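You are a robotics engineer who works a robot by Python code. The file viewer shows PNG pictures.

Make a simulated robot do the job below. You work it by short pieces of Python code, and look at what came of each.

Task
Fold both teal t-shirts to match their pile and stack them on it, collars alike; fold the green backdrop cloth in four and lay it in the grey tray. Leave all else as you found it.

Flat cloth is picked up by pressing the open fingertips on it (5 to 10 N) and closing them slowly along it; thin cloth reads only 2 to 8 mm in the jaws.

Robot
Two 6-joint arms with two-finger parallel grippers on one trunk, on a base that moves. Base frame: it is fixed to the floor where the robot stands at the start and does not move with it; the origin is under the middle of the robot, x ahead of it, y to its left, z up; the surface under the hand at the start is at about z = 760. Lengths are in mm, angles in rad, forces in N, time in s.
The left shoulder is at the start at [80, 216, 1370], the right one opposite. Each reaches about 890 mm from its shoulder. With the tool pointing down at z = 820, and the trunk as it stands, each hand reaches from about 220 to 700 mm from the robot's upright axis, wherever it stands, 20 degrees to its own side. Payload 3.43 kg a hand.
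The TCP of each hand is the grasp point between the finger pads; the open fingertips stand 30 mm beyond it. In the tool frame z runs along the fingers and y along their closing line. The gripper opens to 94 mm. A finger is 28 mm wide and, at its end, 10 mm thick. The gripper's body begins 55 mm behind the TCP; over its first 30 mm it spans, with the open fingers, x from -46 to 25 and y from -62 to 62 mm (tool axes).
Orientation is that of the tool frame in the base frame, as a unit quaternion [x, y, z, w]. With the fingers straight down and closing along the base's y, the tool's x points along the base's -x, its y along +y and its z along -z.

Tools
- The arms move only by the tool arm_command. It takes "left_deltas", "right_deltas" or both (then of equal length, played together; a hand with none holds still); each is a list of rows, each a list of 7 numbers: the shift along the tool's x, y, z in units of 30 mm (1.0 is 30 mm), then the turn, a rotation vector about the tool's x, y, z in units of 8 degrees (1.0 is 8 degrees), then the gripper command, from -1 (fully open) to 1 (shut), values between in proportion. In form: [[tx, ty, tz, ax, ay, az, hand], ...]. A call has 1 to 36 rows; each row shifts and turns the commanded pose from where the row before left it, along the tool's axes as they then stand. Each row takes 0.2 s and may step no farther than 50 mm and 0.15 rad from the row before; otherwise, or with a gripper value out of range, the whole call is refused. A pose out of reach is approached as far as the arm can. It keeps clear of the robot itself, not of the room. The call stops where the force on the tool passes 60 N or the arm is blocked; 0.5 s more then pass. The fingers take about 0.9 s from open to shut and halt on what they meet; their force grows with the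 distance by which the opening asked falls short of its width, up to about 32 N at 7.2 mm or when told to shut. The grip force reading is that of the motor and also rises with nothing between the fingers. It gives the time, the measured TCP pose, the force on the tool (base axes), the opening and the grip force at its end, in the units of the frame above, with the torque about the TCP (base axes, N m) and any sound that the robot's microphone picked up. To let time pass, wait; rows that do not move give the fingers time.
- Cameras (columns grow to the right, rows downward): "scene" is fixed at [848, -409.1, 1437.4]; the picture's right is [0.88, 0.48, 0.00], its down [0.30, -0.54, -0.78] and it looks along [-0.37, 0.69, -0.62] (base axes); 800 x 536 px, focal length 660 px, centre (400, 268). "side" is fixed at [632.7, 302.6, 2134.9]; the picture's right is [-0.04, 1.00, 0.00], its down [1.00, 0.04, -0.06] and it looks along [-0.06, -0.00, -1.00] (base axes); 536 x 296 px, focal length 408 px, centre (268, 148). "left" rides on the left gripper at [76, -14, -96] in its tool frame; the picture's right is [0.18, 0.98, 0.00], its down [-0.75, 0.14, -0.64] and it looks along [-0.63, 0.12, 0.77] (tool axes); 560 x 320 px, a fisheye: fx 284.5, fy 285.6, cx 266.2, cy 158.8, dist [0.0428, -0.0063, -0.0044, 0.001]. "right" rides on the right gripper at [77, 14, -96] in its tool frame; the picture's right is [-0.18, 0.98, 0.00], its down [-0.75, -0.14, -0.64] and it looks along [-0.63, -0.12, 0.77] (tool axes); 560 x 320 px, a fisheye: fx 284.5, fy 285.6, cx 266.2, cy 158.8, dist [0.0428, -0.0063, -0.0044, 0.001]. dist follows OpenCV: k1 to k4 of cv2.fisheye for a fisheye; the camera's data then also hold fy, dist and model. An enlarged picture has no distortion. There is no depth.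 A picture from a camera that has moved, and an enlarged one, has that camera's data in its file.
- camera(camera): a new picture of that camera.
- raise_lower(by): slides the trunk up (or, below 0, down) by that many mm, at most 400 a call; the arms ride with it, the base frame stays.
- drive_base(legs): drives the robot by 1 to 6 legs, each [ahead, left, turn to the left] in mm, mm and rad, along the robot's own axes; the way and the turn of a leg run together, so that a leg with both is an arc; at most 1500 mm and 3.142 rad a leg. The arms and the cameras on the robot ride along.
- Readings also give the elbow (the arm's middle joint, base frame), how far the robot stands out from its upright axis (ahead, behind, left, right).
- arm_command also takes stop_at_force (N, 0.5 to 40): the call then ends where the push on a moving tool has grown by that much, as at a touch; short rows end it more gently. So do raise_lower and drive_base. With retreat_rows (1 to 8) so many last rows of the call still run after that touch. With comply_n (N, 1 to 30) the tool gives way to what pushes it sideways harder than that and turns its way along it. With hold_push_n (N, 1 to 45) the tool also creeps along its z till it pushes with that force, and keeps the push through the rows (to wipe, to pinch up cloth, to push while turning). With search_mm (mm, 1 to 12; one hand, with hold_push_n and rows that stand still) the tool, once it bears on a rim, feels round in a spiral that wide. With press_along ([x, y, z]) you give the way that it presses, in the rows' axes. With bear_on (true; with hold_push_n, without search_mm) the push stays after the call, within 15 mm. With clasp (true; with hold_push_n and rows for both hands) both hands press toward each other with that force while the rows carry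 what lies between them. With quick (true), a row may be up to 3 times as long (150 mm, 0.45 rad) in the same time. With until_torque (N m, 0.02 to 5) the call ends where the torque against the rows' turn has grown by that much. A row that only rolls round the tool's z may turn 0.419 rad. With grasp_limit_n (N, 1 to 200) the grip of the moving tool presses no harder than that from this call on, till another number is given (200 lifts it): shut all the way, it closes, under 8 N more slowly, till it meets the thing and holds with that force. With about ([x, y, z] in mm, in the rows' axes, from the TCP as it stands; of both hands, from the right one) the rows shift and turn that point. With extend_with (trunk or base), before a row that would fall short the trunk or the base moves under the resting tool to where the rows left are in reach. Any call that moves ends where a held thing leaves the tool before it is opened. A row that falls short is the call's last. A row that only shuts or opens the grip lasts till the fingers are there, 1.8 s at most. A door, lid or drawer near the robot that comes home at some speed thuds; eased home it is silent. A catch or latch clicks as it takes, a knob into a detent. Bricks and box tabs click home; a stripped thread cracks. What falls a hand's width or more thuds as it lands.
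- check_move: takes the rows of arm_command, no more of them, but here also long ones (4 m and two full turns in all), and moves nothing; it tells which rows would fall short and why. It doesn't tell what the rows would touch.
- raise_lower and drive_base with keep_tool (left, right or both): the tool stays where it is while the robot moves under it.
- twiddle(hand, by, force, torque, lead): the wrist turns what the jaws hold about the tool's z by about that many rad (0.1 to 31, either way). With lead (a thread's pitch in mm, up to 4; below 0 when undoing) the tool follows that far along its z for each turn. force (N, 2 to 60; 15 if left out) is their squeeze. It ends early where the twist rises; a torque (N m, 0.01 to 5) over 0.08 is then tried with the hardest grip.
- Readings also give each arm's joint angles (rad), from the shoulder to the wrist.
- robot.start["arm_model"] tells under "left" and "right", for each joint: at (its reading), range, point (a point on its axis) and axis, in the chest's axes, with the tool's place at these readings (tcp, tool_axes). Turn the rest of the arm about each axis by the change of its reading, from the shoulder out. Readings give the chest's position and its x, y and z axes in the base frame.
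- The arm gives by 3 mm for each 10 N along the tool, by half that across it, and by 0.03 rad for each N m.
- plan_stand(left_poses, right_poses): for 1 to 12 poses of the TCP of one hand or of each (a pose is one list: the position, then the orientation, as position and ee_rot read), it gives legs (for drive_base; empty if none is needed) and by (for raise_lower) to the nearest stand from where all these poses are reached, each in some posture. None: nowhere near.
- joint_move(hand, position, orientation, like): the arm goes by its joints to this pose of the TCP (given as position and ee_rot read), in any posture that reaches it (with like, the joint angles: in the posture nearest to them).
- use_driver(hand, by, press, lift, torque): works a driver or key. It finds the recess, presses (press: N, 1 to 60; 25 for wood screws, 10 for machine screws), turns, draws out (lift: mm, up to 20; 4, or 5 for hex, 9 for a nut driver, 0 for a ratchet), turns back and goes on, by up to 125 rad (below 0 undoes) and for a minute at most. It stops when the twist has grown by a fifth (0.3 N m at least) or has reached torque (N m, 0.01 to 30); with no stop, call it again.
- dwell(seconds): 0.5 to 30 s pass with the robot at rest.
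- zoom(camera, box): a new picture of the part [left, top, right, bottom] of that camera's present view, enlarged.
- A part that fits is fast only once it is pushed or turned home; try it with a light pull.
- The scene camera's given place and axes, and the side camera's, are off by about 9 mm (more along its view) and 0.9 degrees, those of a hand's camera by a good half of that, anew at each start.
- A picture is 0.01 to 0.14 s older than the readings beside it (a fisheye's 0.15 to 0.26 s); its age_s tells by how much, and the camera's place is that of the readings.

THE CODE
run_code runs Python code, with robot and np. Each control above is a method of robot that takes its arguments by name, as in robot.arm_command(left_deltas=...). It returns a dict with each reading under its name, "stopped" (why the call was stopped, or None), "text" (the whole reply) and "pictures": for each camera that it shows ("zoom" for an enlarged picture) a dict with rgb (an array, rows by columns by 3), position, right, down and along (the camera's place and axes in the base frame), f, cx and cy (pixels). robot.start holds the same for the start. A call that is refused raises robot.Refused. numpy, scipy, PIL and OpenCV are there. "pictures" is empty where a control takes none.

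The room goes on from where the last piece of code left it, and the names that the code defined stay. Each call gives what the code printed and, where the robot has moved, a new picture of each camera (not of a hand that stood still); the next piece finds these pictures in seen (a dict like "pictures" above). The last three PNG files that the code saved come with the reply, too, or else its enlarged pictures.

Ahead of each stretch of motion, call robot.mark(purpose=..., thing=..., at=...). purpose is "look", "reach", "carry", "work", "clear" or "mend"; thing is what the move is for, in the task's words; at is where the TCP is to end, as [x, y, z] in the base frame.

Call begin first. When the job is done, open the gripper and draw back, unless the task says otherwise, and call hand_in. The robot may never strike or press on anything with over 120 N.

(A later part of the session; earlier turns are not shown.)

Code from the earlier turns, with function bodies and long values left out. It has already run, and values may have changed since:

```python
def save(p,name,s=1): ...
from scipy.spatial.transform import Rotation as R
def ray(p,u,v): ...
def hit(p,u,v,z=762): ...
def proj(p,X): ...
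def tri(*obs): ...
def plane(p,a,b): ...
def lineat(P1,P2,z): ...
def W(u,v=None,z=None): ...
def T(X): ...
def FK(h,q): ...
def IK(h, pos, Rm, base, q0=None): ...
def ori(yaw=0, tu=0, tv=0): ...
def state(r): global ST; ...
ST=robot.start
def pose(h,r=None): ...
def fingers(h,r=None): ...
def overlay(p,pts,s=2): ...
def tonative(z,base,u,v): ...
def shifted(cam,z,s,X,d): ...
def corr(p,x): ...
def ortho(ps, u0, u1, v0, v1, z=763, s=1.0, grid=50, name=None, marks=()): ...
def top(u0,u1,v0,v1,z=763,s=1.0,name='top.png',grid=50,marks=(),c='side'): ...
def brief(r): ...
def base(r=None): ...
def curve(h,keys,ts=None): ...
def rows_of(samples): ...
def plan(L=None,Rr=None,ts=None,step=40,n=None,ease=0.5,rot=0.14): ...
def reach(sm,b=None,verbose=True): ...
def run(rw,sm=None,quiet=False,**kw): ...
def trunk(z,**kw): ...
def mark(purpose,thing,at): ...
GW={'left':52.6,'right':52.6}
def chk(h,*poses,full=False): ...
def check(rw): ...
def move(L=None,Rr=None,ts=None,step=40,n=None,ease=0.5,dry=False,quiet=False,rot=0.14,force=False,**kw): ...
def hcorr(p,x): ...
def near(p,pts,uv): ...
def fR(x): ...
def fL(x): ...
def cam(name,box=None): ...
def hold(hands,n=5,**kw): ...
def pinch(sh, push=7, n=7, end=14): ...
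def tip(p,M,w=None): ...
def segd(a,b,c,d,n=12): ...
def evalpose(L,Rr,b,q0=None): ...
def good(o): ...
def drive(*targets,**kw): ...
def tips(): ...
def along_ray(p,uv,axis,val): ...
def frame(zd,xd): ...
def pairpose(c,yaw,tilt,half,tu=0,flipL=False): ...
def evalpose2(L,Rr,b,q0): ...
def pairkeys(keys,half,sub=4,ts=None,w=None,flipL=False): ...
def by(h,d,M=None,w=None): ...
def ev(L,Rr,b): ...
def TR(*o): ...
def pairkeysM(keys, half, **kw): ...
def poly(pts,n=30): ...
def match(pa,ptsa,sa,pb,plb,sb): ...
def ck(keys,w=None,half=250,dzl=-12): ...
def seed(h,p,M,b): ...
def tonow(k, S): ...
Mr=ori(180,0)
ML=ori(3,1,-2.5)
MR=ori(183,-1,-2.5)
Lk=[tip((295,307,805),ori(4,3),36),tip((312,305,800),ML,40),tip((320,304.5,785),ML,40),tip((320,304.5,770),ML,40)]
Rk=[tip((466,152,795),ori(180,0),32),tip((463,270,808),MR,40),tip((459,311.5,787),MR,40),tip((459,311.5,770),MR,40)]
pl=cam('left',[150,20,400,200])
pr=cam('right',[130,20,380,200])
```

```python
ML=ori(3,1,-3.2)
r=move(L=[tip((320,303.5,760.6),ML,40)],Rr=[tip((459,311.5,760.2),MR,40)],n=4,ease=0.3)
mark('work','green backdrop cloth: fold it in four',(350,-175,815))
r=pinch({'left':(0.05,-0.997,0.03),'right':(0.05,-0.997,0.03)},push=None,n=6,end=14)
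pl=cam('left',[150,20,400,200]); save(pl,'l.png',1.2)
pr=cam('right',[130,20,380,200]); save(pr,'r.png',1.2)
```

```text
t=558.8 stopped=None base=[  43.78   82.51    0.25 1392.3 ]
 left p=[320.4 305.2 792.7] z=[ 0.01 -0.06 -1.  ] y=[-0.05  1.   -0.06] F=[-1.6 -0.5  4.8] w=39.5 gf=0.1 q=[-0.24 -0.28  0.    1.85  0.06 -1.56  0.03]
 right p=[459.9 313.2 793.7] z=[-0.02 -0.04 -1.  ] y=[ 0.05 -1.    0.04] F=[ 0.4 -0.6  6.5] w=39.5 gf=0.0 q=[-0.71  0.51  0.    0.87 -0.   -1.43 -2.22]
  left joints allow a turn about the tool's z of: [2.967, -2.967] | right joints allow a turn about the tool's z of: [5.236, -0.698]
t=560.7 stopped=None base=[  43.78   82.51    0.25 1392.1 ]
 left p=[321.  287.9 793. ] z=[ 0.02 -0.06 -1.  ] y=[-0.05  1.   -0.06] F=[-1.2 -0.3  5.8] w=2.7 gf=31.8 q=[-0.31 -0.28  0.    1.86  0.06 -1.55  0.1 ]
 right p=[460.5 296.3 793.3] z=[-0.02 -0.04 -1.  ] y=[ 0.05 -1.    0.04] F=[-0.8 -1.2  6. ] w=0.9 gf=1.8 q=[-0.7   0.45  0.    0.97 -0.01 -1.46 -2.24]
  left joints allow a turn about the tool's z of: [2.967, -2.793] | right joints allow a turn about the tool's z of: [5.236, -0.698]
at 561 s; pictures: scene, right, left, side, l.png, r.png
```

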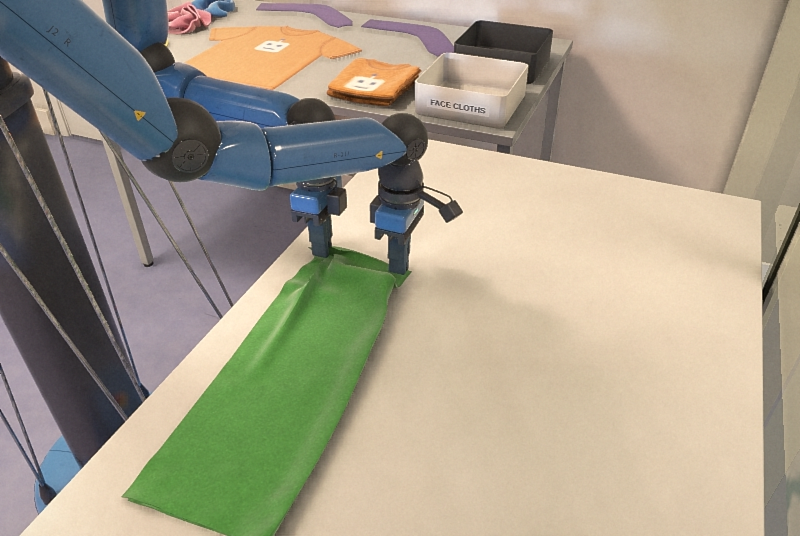

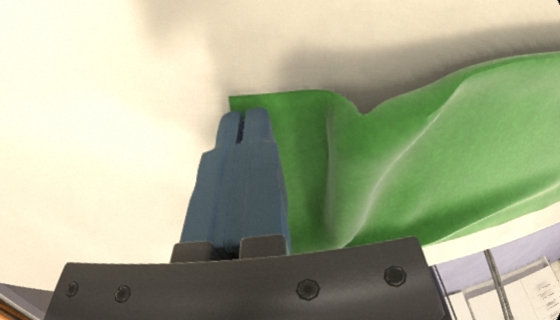

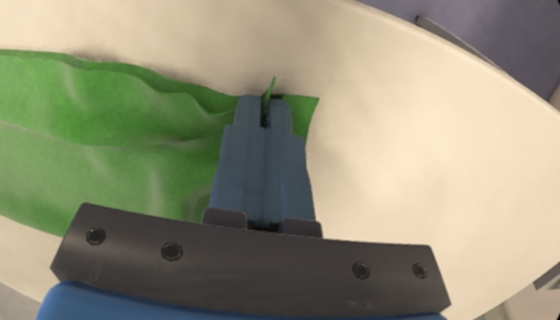

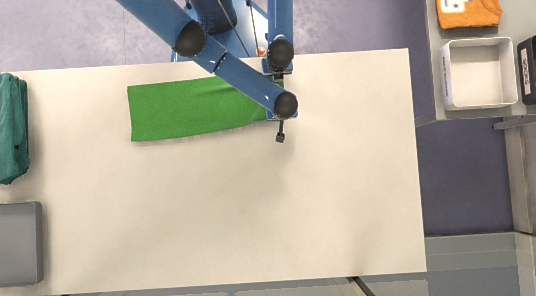

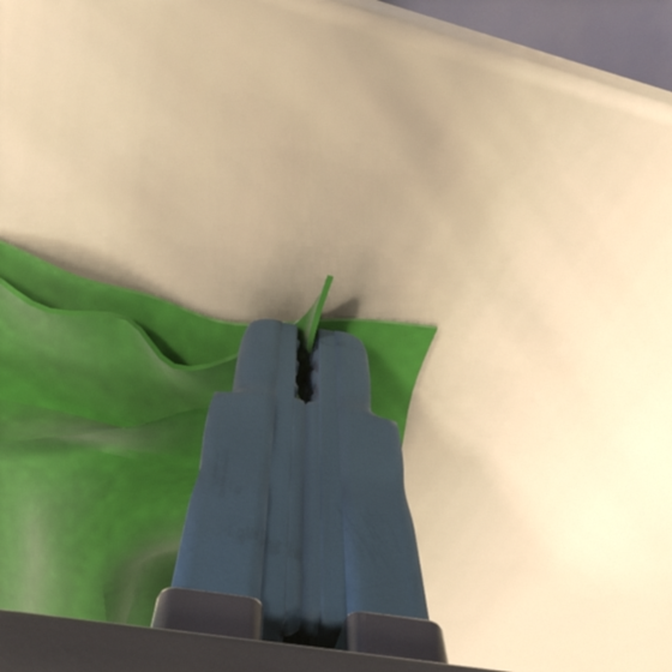

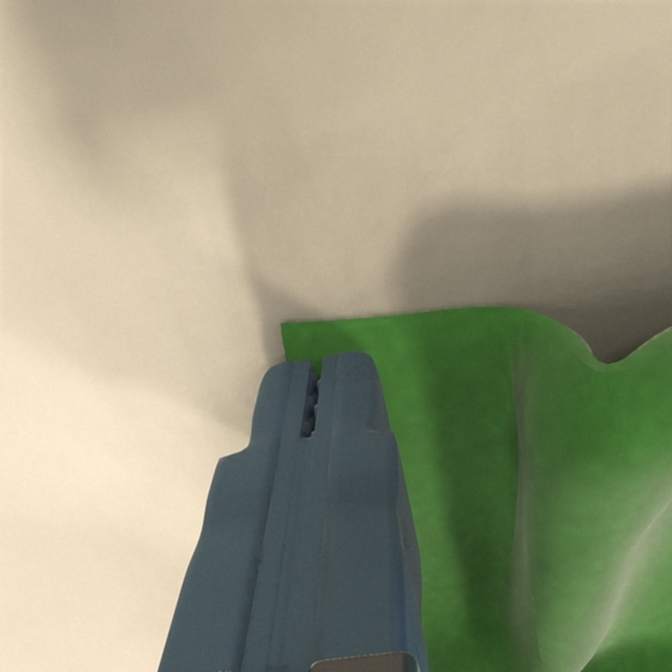

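```python
mark('mend','green backdrop cloth, its left end: grip both layers',(322,303,791))
def unp(h,w1,d,n=5):
    p,M=pose(h); w0=max(GW[h],5); rows=[]; wp=w0
    for w in np.linspace(w0,w1,n+1)[1:]:
        dd=M.T@(np.array(d,float)*(w-wp)/2)/30; wp=w; rows.append([float(dd[0]),float(dd[1]),float(dd[2]),0,0,0,float(1-2*w/94)])
    return rows+[[0,0,0,0,0,0,rows[-1][6]]]
r=run({'left':unp('left',24,(-0.05,0.997,0)),'right':unp('right',39,(-0.05,0.997,0))})
print(r['left_wrist_torque'],r['right_wrist_torque'])
pl=cam('left',[150,20,400,200]); save(pl,'l.png',1.2)
pr=cam('right',[130,20,380,200]); save(pr,'r.png',1.2)
```

```text
t=562.2 stopped=None base=[  43.88   82.5     0.25 1392.2 ]
 left p=[320.4 297.  792.8] z=[ 0.02 -0.06 -1.  ] y=[-0.05  1.   -0.06] F=[ 0.1 -1.7  5.7] w=23.8 gf=0.1 q=[-0.28 -0.28  0.    1.86  0.06 -1.55  0.06]
 right p=[459.9 312.8 793.8] z=[-0.02 -0.03 -1.  ] y=[ 0.05 -1.    0.03] F=[ 1.4 -2.3  9. ] w=38.2 gf=0.0 q=[-0.71  0.5   0.    0.88 -0.   -1.43 -2.22]
  left joints allow a turn about the tool's z of: [2.967, -2.793] | right joints allow a turn about the tool's z of: [5.236, -0.698]
[0.08, -0.28, 0.13] [0.34, 0.11, 0.1]
at 562 s; pictures: scene, right, left, side, l.png, r.png
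```

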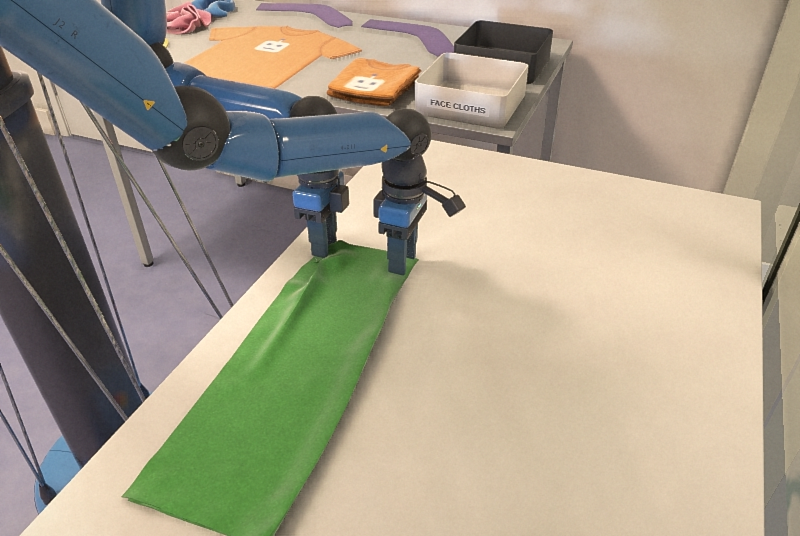

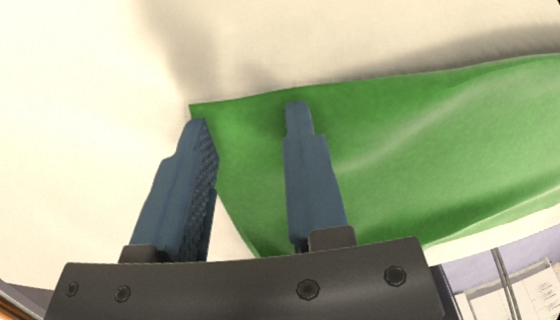

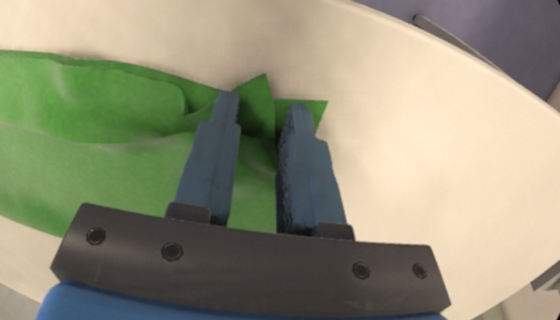

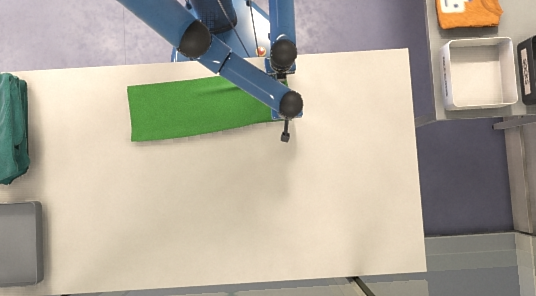

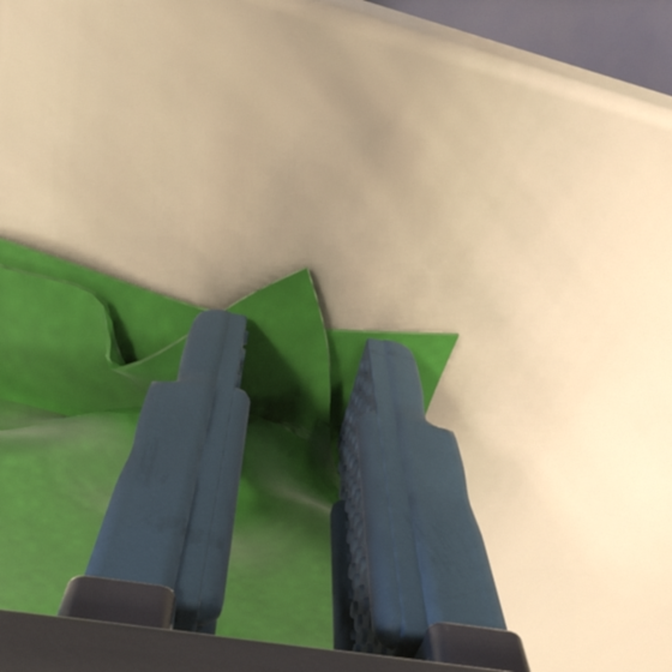

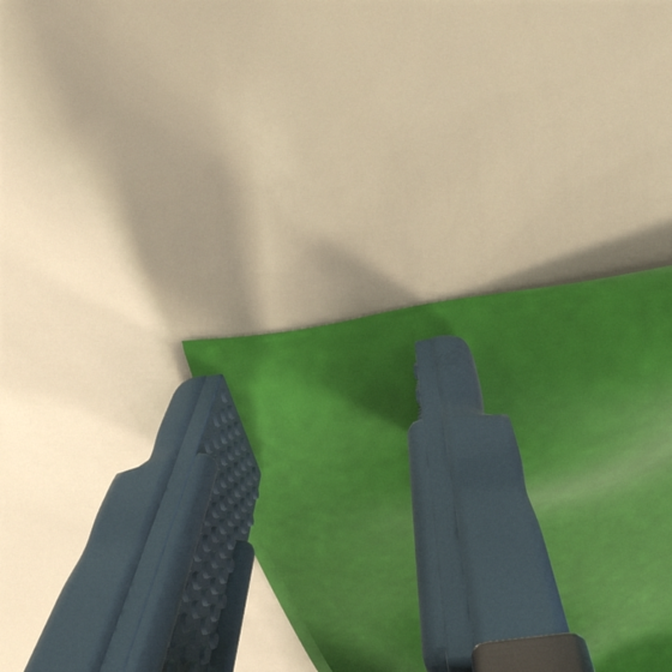

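```python
def tiltv(M): 
    y=M[:,1]*np.sign(M[1,1]); return np.degrees(np.arcsin(y[2]))     # <0: the +v finger is lower
def turn_about(p,M,pt,deg,ax):
    Q=R.from_rotvec(np.radians(deg)*ax).as_matrix(); return pt+Q@(p-pt),Q@M
KS={}
for h,w1,th,dz in (('left',32,1.3,-1.6),('right',38,0.1,-0.8)):
    p,M=pose(h); y=M[:,1]*np.sign(M[1,1]); ax=np.cross(y,[0,0,1]); ax/=np.linalg.norm(ax); w0=float(ST[h+'_grip_width'])
    outer=p+30*M[:,2]+y*(w0/2+10)
    p1=p-y*(w1-w0)/2
    t1=-np.degrees(np.arcsin(th/(w1+10))); p2,M2=turn_about(p1,M,outer,t1-tiltv(M),ax)
    print(h,round(tiltv(M),2),round(t1,2),round(tiltv(M2),2),outer.round(1))
    KS[h]=[(p1,M,w1),(p1,M,w1),(p2+[0,0,dz],M2,w1)]
r=move(L=KS['left'],Rr=KS['right'],ts=[2,3,6],n=6,ease=0)
print(r['left_wrist_torque'],r['right_wrist_torque'],[round(tiltv(pose(h)[1]),2) for h in('left','right')],tips())
pl=cam('left',[150,20,400,200]); save(pl,'l.png',1.2)
```

```text
left -3.41 -1.77 -1.77 [320.  317.1 761.6]
right -1.88 -0.12 -0.12 [458.1 340.8 762.9]
t=564.6 stopped=None base=[  43.78   82.51    0.25 1392.1 ]
 left p=[320.6 293.1 792.4] z=[ 0.01 -0.03 -1.  ] y=[-0.05  1.   -0.03] F=[-0.9  0.1  7.4] w=31.7 gf=0.0 q=[-0.31 -0.28  0.    1.85  0.03 -1.56  0.1 ]
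 right p=[459.9 313.3 793.1] z=[-0.02 -0.01 -1.  ] y=[ 0.06 -1.    0.  ] F=[ 2.7 -0.5 10.9] w=37.8 gf=0.0 q=[-0.71  0.49  0.    0.91  0.02 -1.41 -2.23]
  left joints allow a turn about the tool's z of: [2.967, -2.793] | right joints allow a turn about the tool's z of: [5.236, -0.698]
[0.09, -0.16, 0.11] [-0.01, 0.15, -0.02] [np.float64(-1.66), np.float64(-0.25)] [array([321.02, 292.29, 762.41]), array([459.26, 313.14, 763.11])]
at 565 s; pictures: scene, left, side, l.png
```

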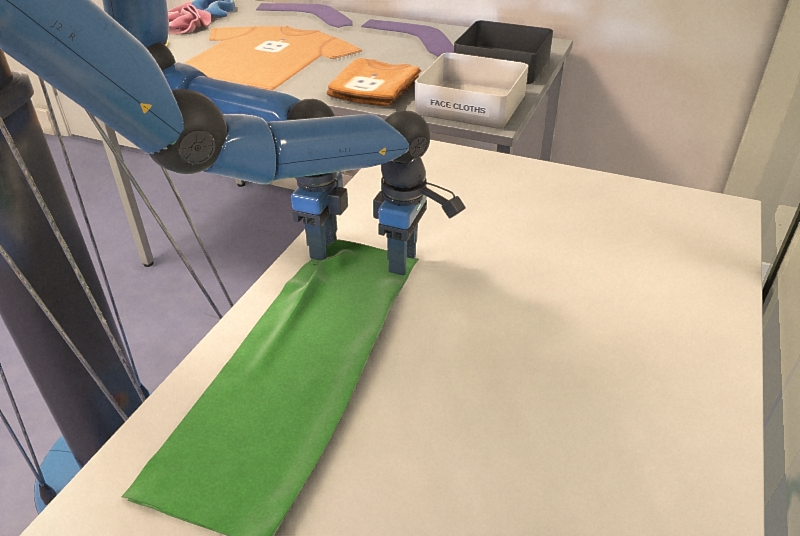

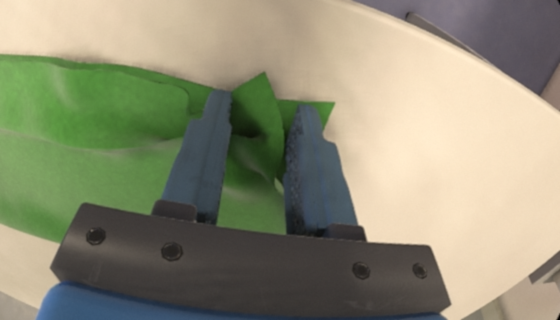

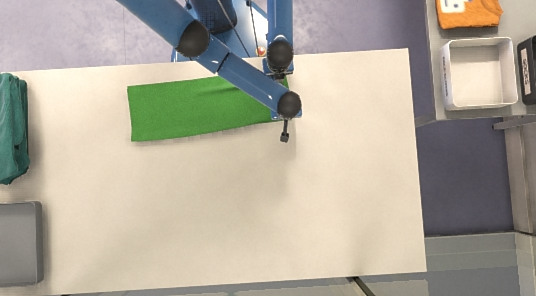

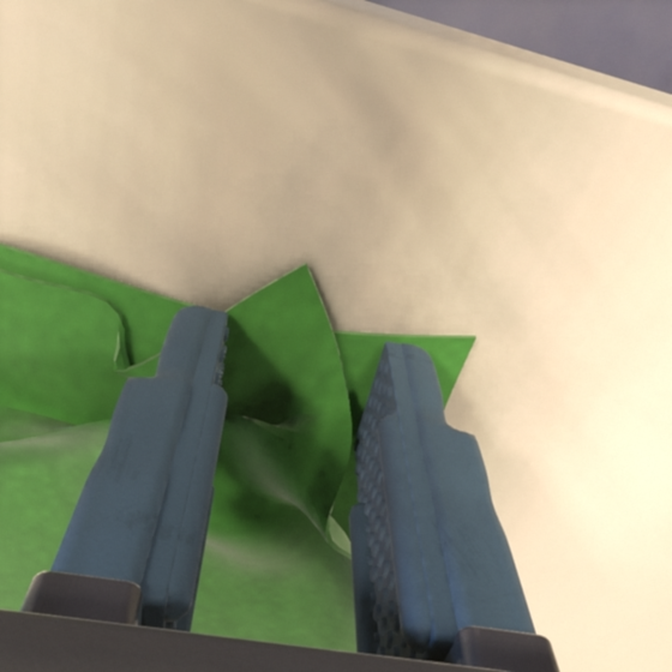

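```python
KS={}
for h,th,dz in (('left',1.1,-0.8),('right',0.15,0)):
    p,M=pose(h); y=M[:,1]*np.sign(M[1,1]); ax=np.cross(y,[0,0,1]); ax/=np.linalg.norm(ax); w0=float(ST[h+'_grip_width'])
    inner=p+30*M[:,2]-y*(w0/2); ks=[]
    for w in list(np.linspace(w0,13,7)[1:])+[0,0,0]:
        we=max(w,6); p1=p-y*(w0-we)/2; t1=-np.degrees(np.arcsin(th/(max(we,9)+10)))
        p2,M2=turn_about(p1,M,inner,t1-tiltv(M),ax); ks.append((p2+[0,0,dz],M2,w))
    KS[h]=ks
r=move(L=KS['left'],Rr=KS['right'],ts=list(range(1,10)),n=9,ease=0)
pl=cam('left',[150,20,400,200]); save(pl,'l.png',1.2)
pr=cam('right',[130,20,380,200]); save(pr,'r.png',1.2)
```

```text
t=566.5 stopped=None base=[  43.78   82.51    0.25 1392.2 ]
 left p=[321.3 280.8 792.4] z=[ 0.02 -0.06 -1.  ] y=[-0.04  1.   -0.07] F=[-1.2  1.3 10.8] w=2.7 gf=31.8 q=[-0.34 -0.28  0.    1.85  0.06 -1.55  0.12]
 right p=[460.8 297.7 793.2] z=[-0.02 -0.01 -1.  ] y=[ 0.05 -1.    0.  ] F=[2.5 0.6 9.2] w=0.0 gf=24.9 q=[-0.69  0.44  0.    0.99  0.01 -1.44 -2.25]
  left joints allow a turn about the tool's z of: [3.142, -2.793] | right joints allow a turn about the tool's z of: [5.236, -0.698]
at 567 s; pictures: scene, right, left, side, l.png, r.png
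```

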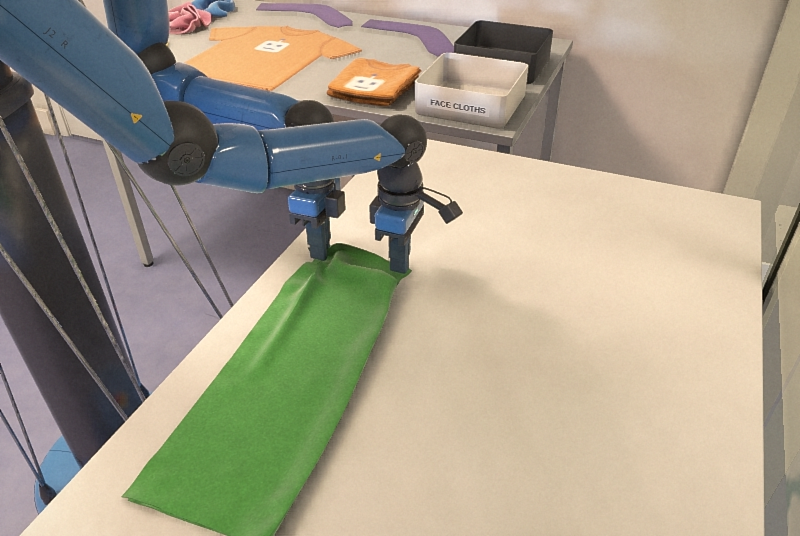

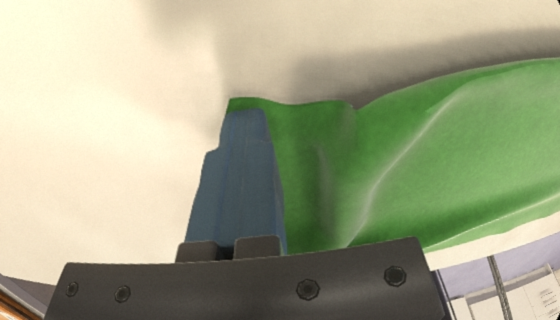

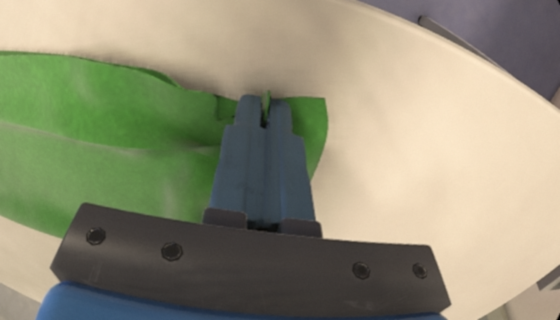

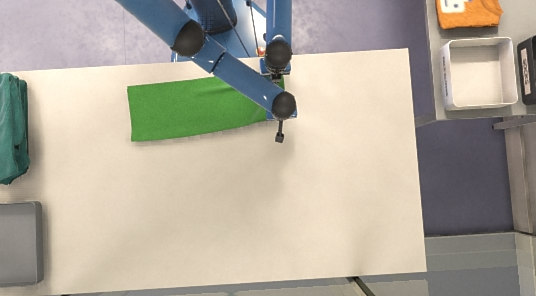

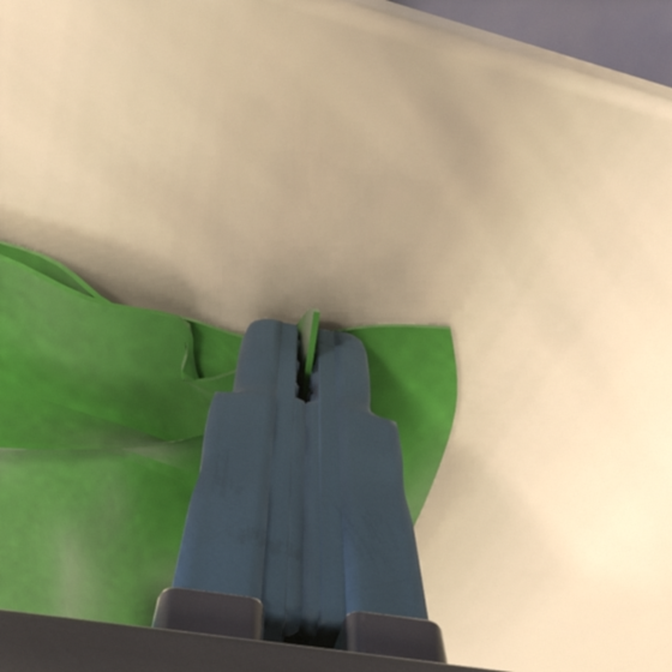

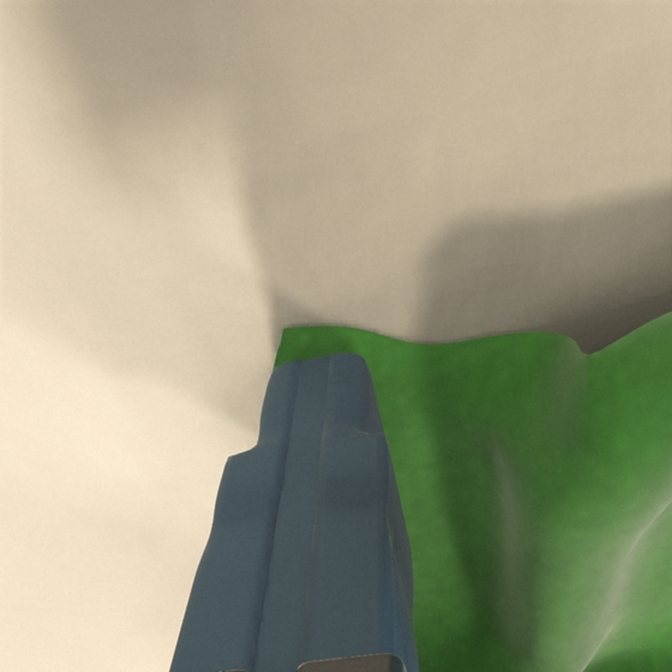

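```python
mark('mend','green backdrop cloth: spread its end flat again and let go',(460,313,830))
r=run({'left':unp('left',20,(-0.05,0.997,0)),'right':unp('right',38,(-0.05,0.997,0))},quiet=True)
mark('reach','green backdrop cloth, its middle',(412,58,792))
Lk=[by('left',(0,0,30),None,26),tip((335,345,860),ori(-20,10),30),tip((390,400,930),ori(-55,25),32)]
Rk=[by('right',(0,0,30),None,40),tip((445,200,830),ori(184),60),tip((412,58,790),ori(184),80)]
move(L=Lk,Rr=Rk,ts=[1.5,4.5,9],n=12,ease=0.2)
top(260,560,-300,380,z=763,s=1.6,name='top.png')
```

```text
t=570.8 stopped=None base=[  43.78   82.51    0.25 1392.1 ]
 left p=[376.8 401.8 953.4] z=[ 0.42 -0.01 -0.91] y=[0.75 0.57 0.34] F=[-0.6 -0.7 -1.3] w=30.2 gf=0.0 q=[ 0.12 -0.26  0.    2.29  0.16 -1.63 -1.3 ]
 right p=[411.6  58.2 817.7] z=[ 0. -0. -1.] y=[ 0.07 -1.    0.  ] F=[ 1.3 -1.2  0.6] w=79.8 gf=0.1 q=[-0.34 -0.19  0.    1.86 -0.   -1.67 -2.61]
  left joints allow a turn about the tool's z of: [1.571, -4.189] | right joints allow a turn about the tool's z of: [5.585, -0.349]
at 571 s; pictures: scene, right, left, side, top.png
```

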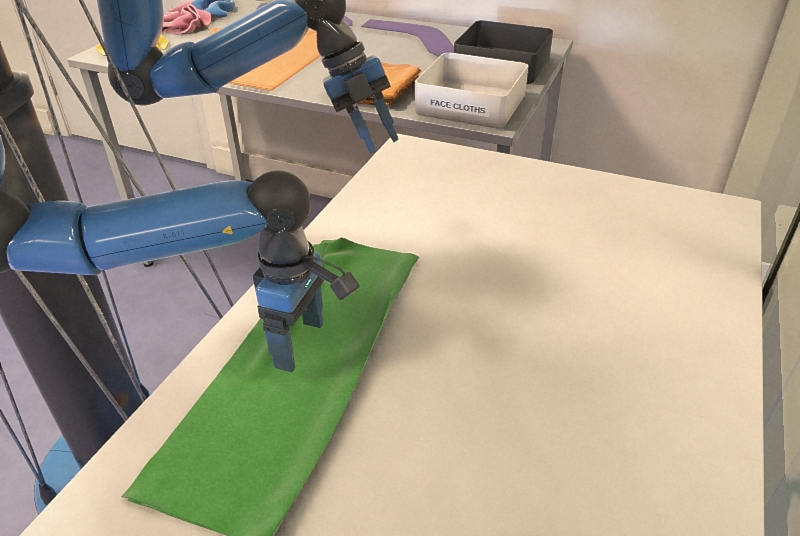

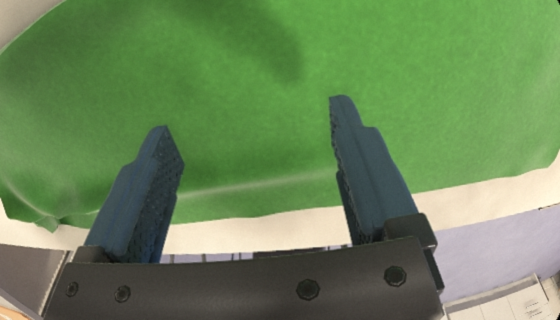

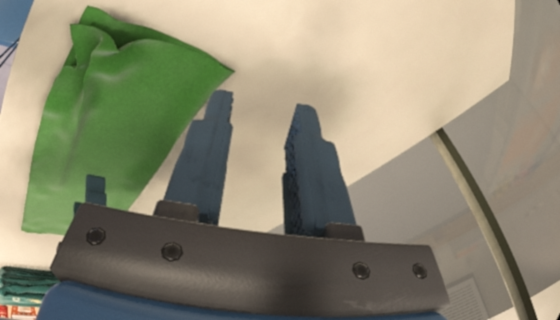

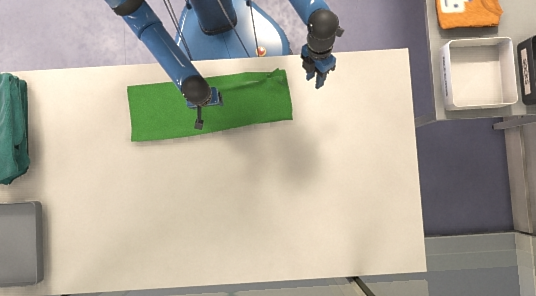

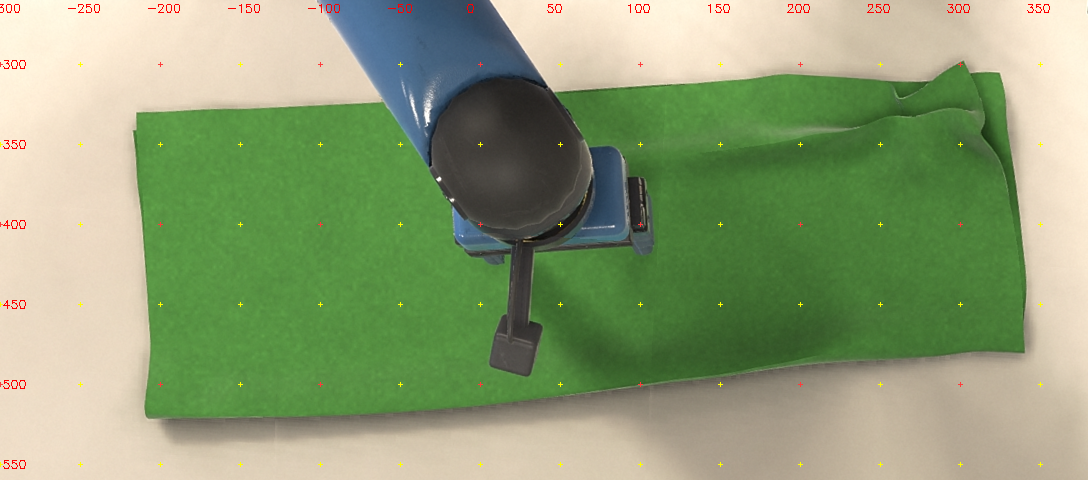

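```python
mark('work','green backdrop cloth: turn it end-on to the table edge',(496,-30,792))
move(Rr=[tip((412,58,768),ori(184),80),tip((412,58,761.0),ori(184),80)],ts=[2,4],n=5,ease=0)
p,M=pose('right'); z=p[2]
Rk=[((455,42,z),ori(168),80),((495,15,z),ori(140),80),((503,-12,z),ori(112),80),((496,-30,z),ori(92.2),80)]
move(Rr=Rk,ts=[1,2.2,3.4,4.4],n=20,ease=0.7)
top(180,850,-250,250,z=763,s=1.3,name='top.png')
```

```text
t=571.9 stopped=None base=[  43.78   82.51    0.25 1392.2 ]
 left p=[377.1 401.7 953.2] z=[ 0.42 -0.01 -0.91] y=[0.74 0.58 0.34] F=[-0.6 -0.8 -1.4] w=30.2 gf=0.1 q=[ 0.12 -0.26  0.    2.29  0.16 -1.63 -1.3 ]
 right p=[412.   58.5 792.7] z=[-0. -0. -1.] y=[ 0.06 -1.    0.  ] F=[ 0.3 -1.3  4.2] w=79.8 gf=0.0 q=[-0.34 -0.19  0.    1.78 -0.   -1.59 -2.6 ]
  right joints allow a turn about the tool's z of: [5.585, -0.349]
t=576.4 stopped=None base=[  43.88   82.5     0.25 1392.2 ]
 left p=[376.8 401.9 953.2] z=[ 0.42 -0.01 -0.91] y=[0.74 0.58 0.34] F=[-0.7 -0.7 -1.5] w=30.2 gf=0.1 q=[ 0.12 -0.26  0.    2.29  0.16 -1.62 -1.3 ]
 right p=[496.9 -29.4 792.7] z=[ 0. -0. -1.] y=[-1.   -0.04 -0.  ] F=[3.7 0.8 6.4] w=79.8 gf=0.1 q=[ 0.03 -0.07  0.    1.66  0.   -1.59 -1.39]
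  right joints allow a turn about the tool's z of: [4.363, -1.571]
at 576 s; pictures: scene, right, side, top.png
```

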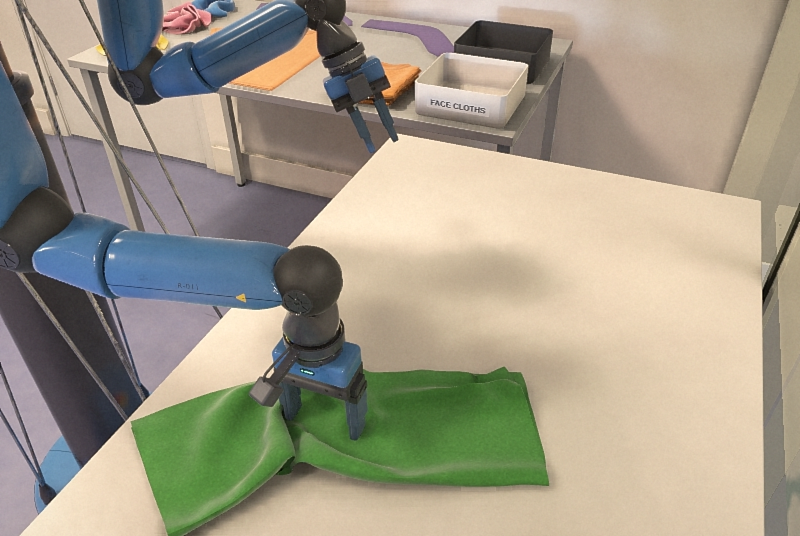

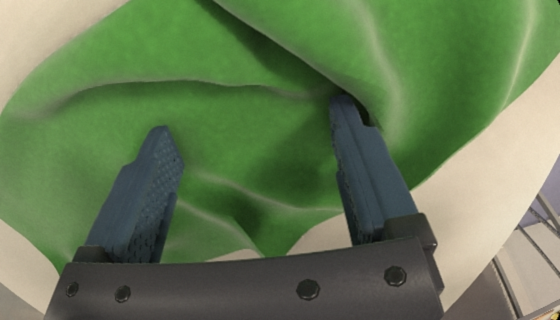

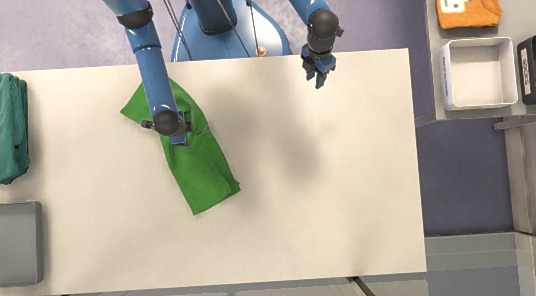

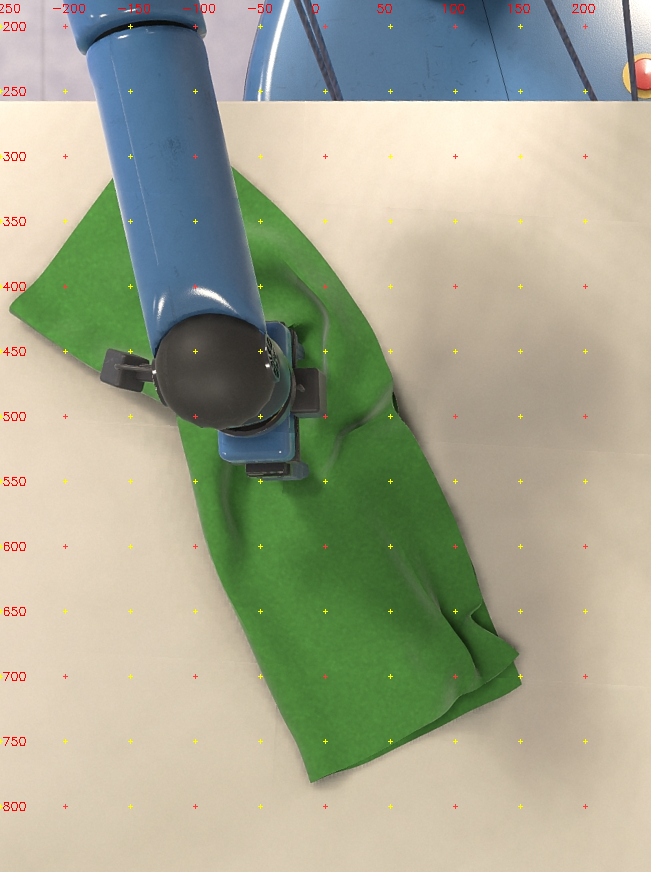

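```python
mark('reach','green backdrop cloth, its near end',(375,-147,792))
gs=cam('scene'); print('free corner',T(hit(gs,132,422,763)))
S3=np.array([-130,-50,0.])
kr=tonow(tip((385,-150,835),ori(52),92),S3); kl=tonow(tip((330,150,900),ori(-85,40),32),S3)
move(Rr=[by('right',(0,0,35),None,84),kr],L=[by('left',(5,-10,0)),kl],ts=[1,3],quiet=True)
drive(tuple(S3))
top(180,850,-300,250,z=763,s=1.3,name='top.png')
pr=cam('right'); save(pr,'r.png',2)
```

```text
free corner [ 269.58 -126.4   763.  ]
t=581.1 stopped=None base=[-134.06  -50.22    0.01 1392.1 ]
 left p=[305.3 152.2 922.8] z=[ 0.65  0.01 -0.76] y=[0.76 0.09 0.64] F=[-1.2 -1.   0.2] w=30.2 gf=0.1 q=[-0.09 -0.34  0.    2.15 -0.06 -1.12 -1.4 ]
 right p=[ 381.2 -147.4  863.1] z=[-0. -0. -1.] y=[-0.79  0.61  0.  ] F=[2.3 0.1 1. ] w=89.9 gf=0.0 q=[-0.25  0.26  0.    1.48  0.   -1.74 -0.66]
at 581 s; pictures: scene, right, left, side, top.png, r.png
```

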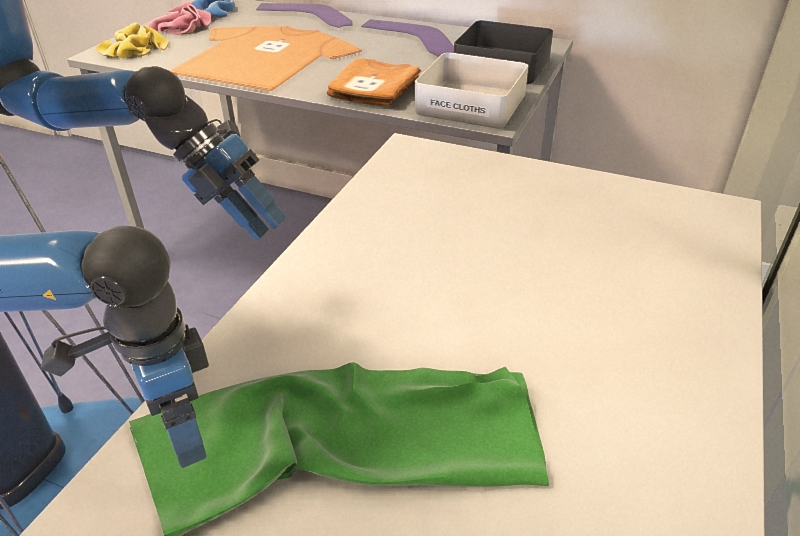

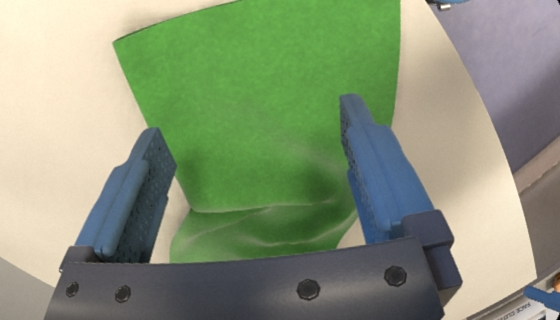

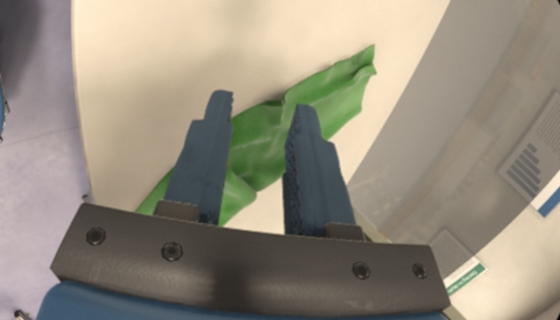

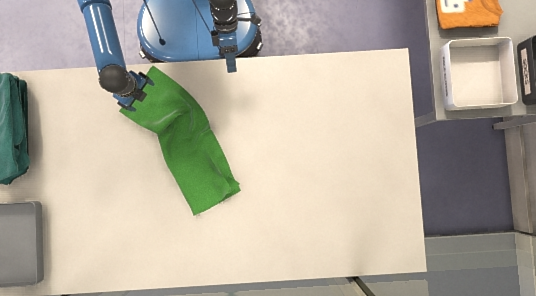

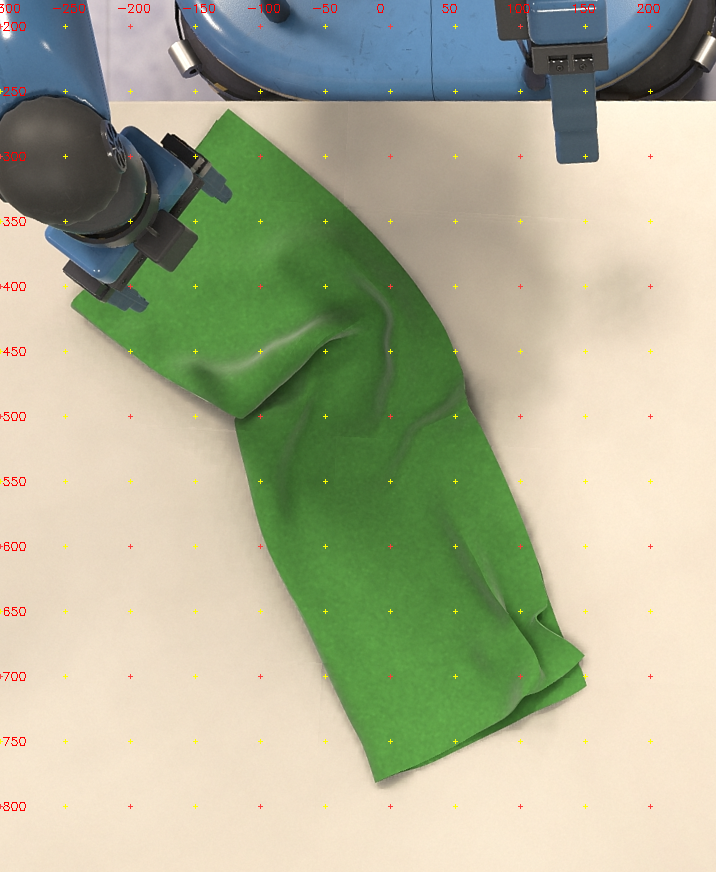

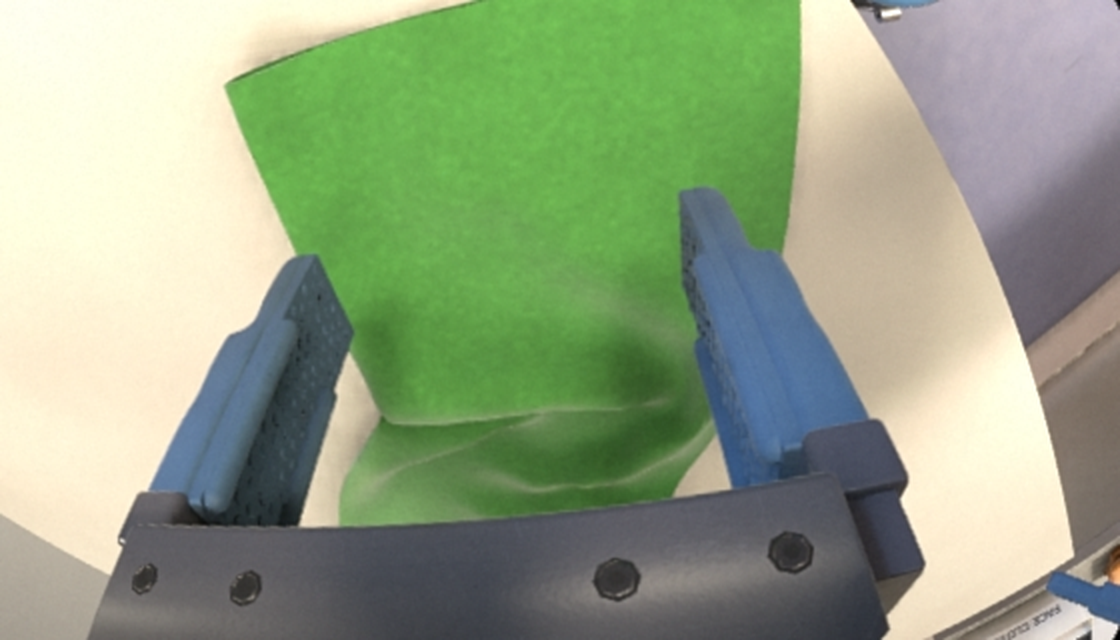

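```python
mark('work','green backdrop cloth: pull its end over the table edge',(275,-85,792))
move(Rr=[tip((371,-146,770),ori(51.5),90),tip((371,-146,761.0),ori(51.5),90)],ts=[4,7],n=7,ease=0.1)
p,M=pose('right'); z=p[2]
move(Rr=[((335,-135,z),ori(36),90),((298,-112,z),ori(16),90),((275,-85,z),ori(0),90)],n=14,ease=0.7)
top(180,850,-300,250,z=763,s=1.3,name='top.png')
pr=cam('right'); save(pr,'r.png',2)
```

```text
t=582.6 stopped=None base=[-133.74  -50.05    0.01 1392.2 ]
 left p=[305.8 152.7 922.7] z=[ 0.65  0.01 -0.76] y=[0.76 0.09 0.64] F=[-1.6 -0.7  0.4] w=30.2 gf=0.1 q=[-0.09 -0.34  0.    2.15 -0.06 -1.12 -1.4 ]
 right p=[ 372.  -145.2  792.7] z=[-0. -0. -1.] y=[-0.78  0.62  0.  ] F=[ 2.1 -1.9  7.8] w=89.9 gf=0.0 q=[-0.26  0.25  0.    1.28 -0.   -1.52 -0.63]
  right joints allow a turn about the tool's z of: [3.491, -2.269]
t=586.0 stopped=None base=[-133.84  -50.05    0.01 1392.1 ]
 left p=[305.9 152.5 922.7] z=[ 0.65  0.01 -0.76] y=[0.76 0.09 0.64] F=[-1.5 -0.8  0.3] w=30.2 gf=0.1 q=[-0.09 -0.34  0.    2.15 -0.06 -1.12 -1.4 ]
 right p=[274.8 -85.5 792.7] z=[ 0. -0. -1.] y=[-0.  1. -0.] F=[ 2.2 -2.   7.5] w=89.7 gf=0.0 q=[-0.49  0.04  0.    1.54 -0.   -1.58  0.5 ]
  right joints allow a turn about the tool's z of: [2.443, -3.491]
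at 586 s; pictures: scene, right, side, top.png, r.png
```

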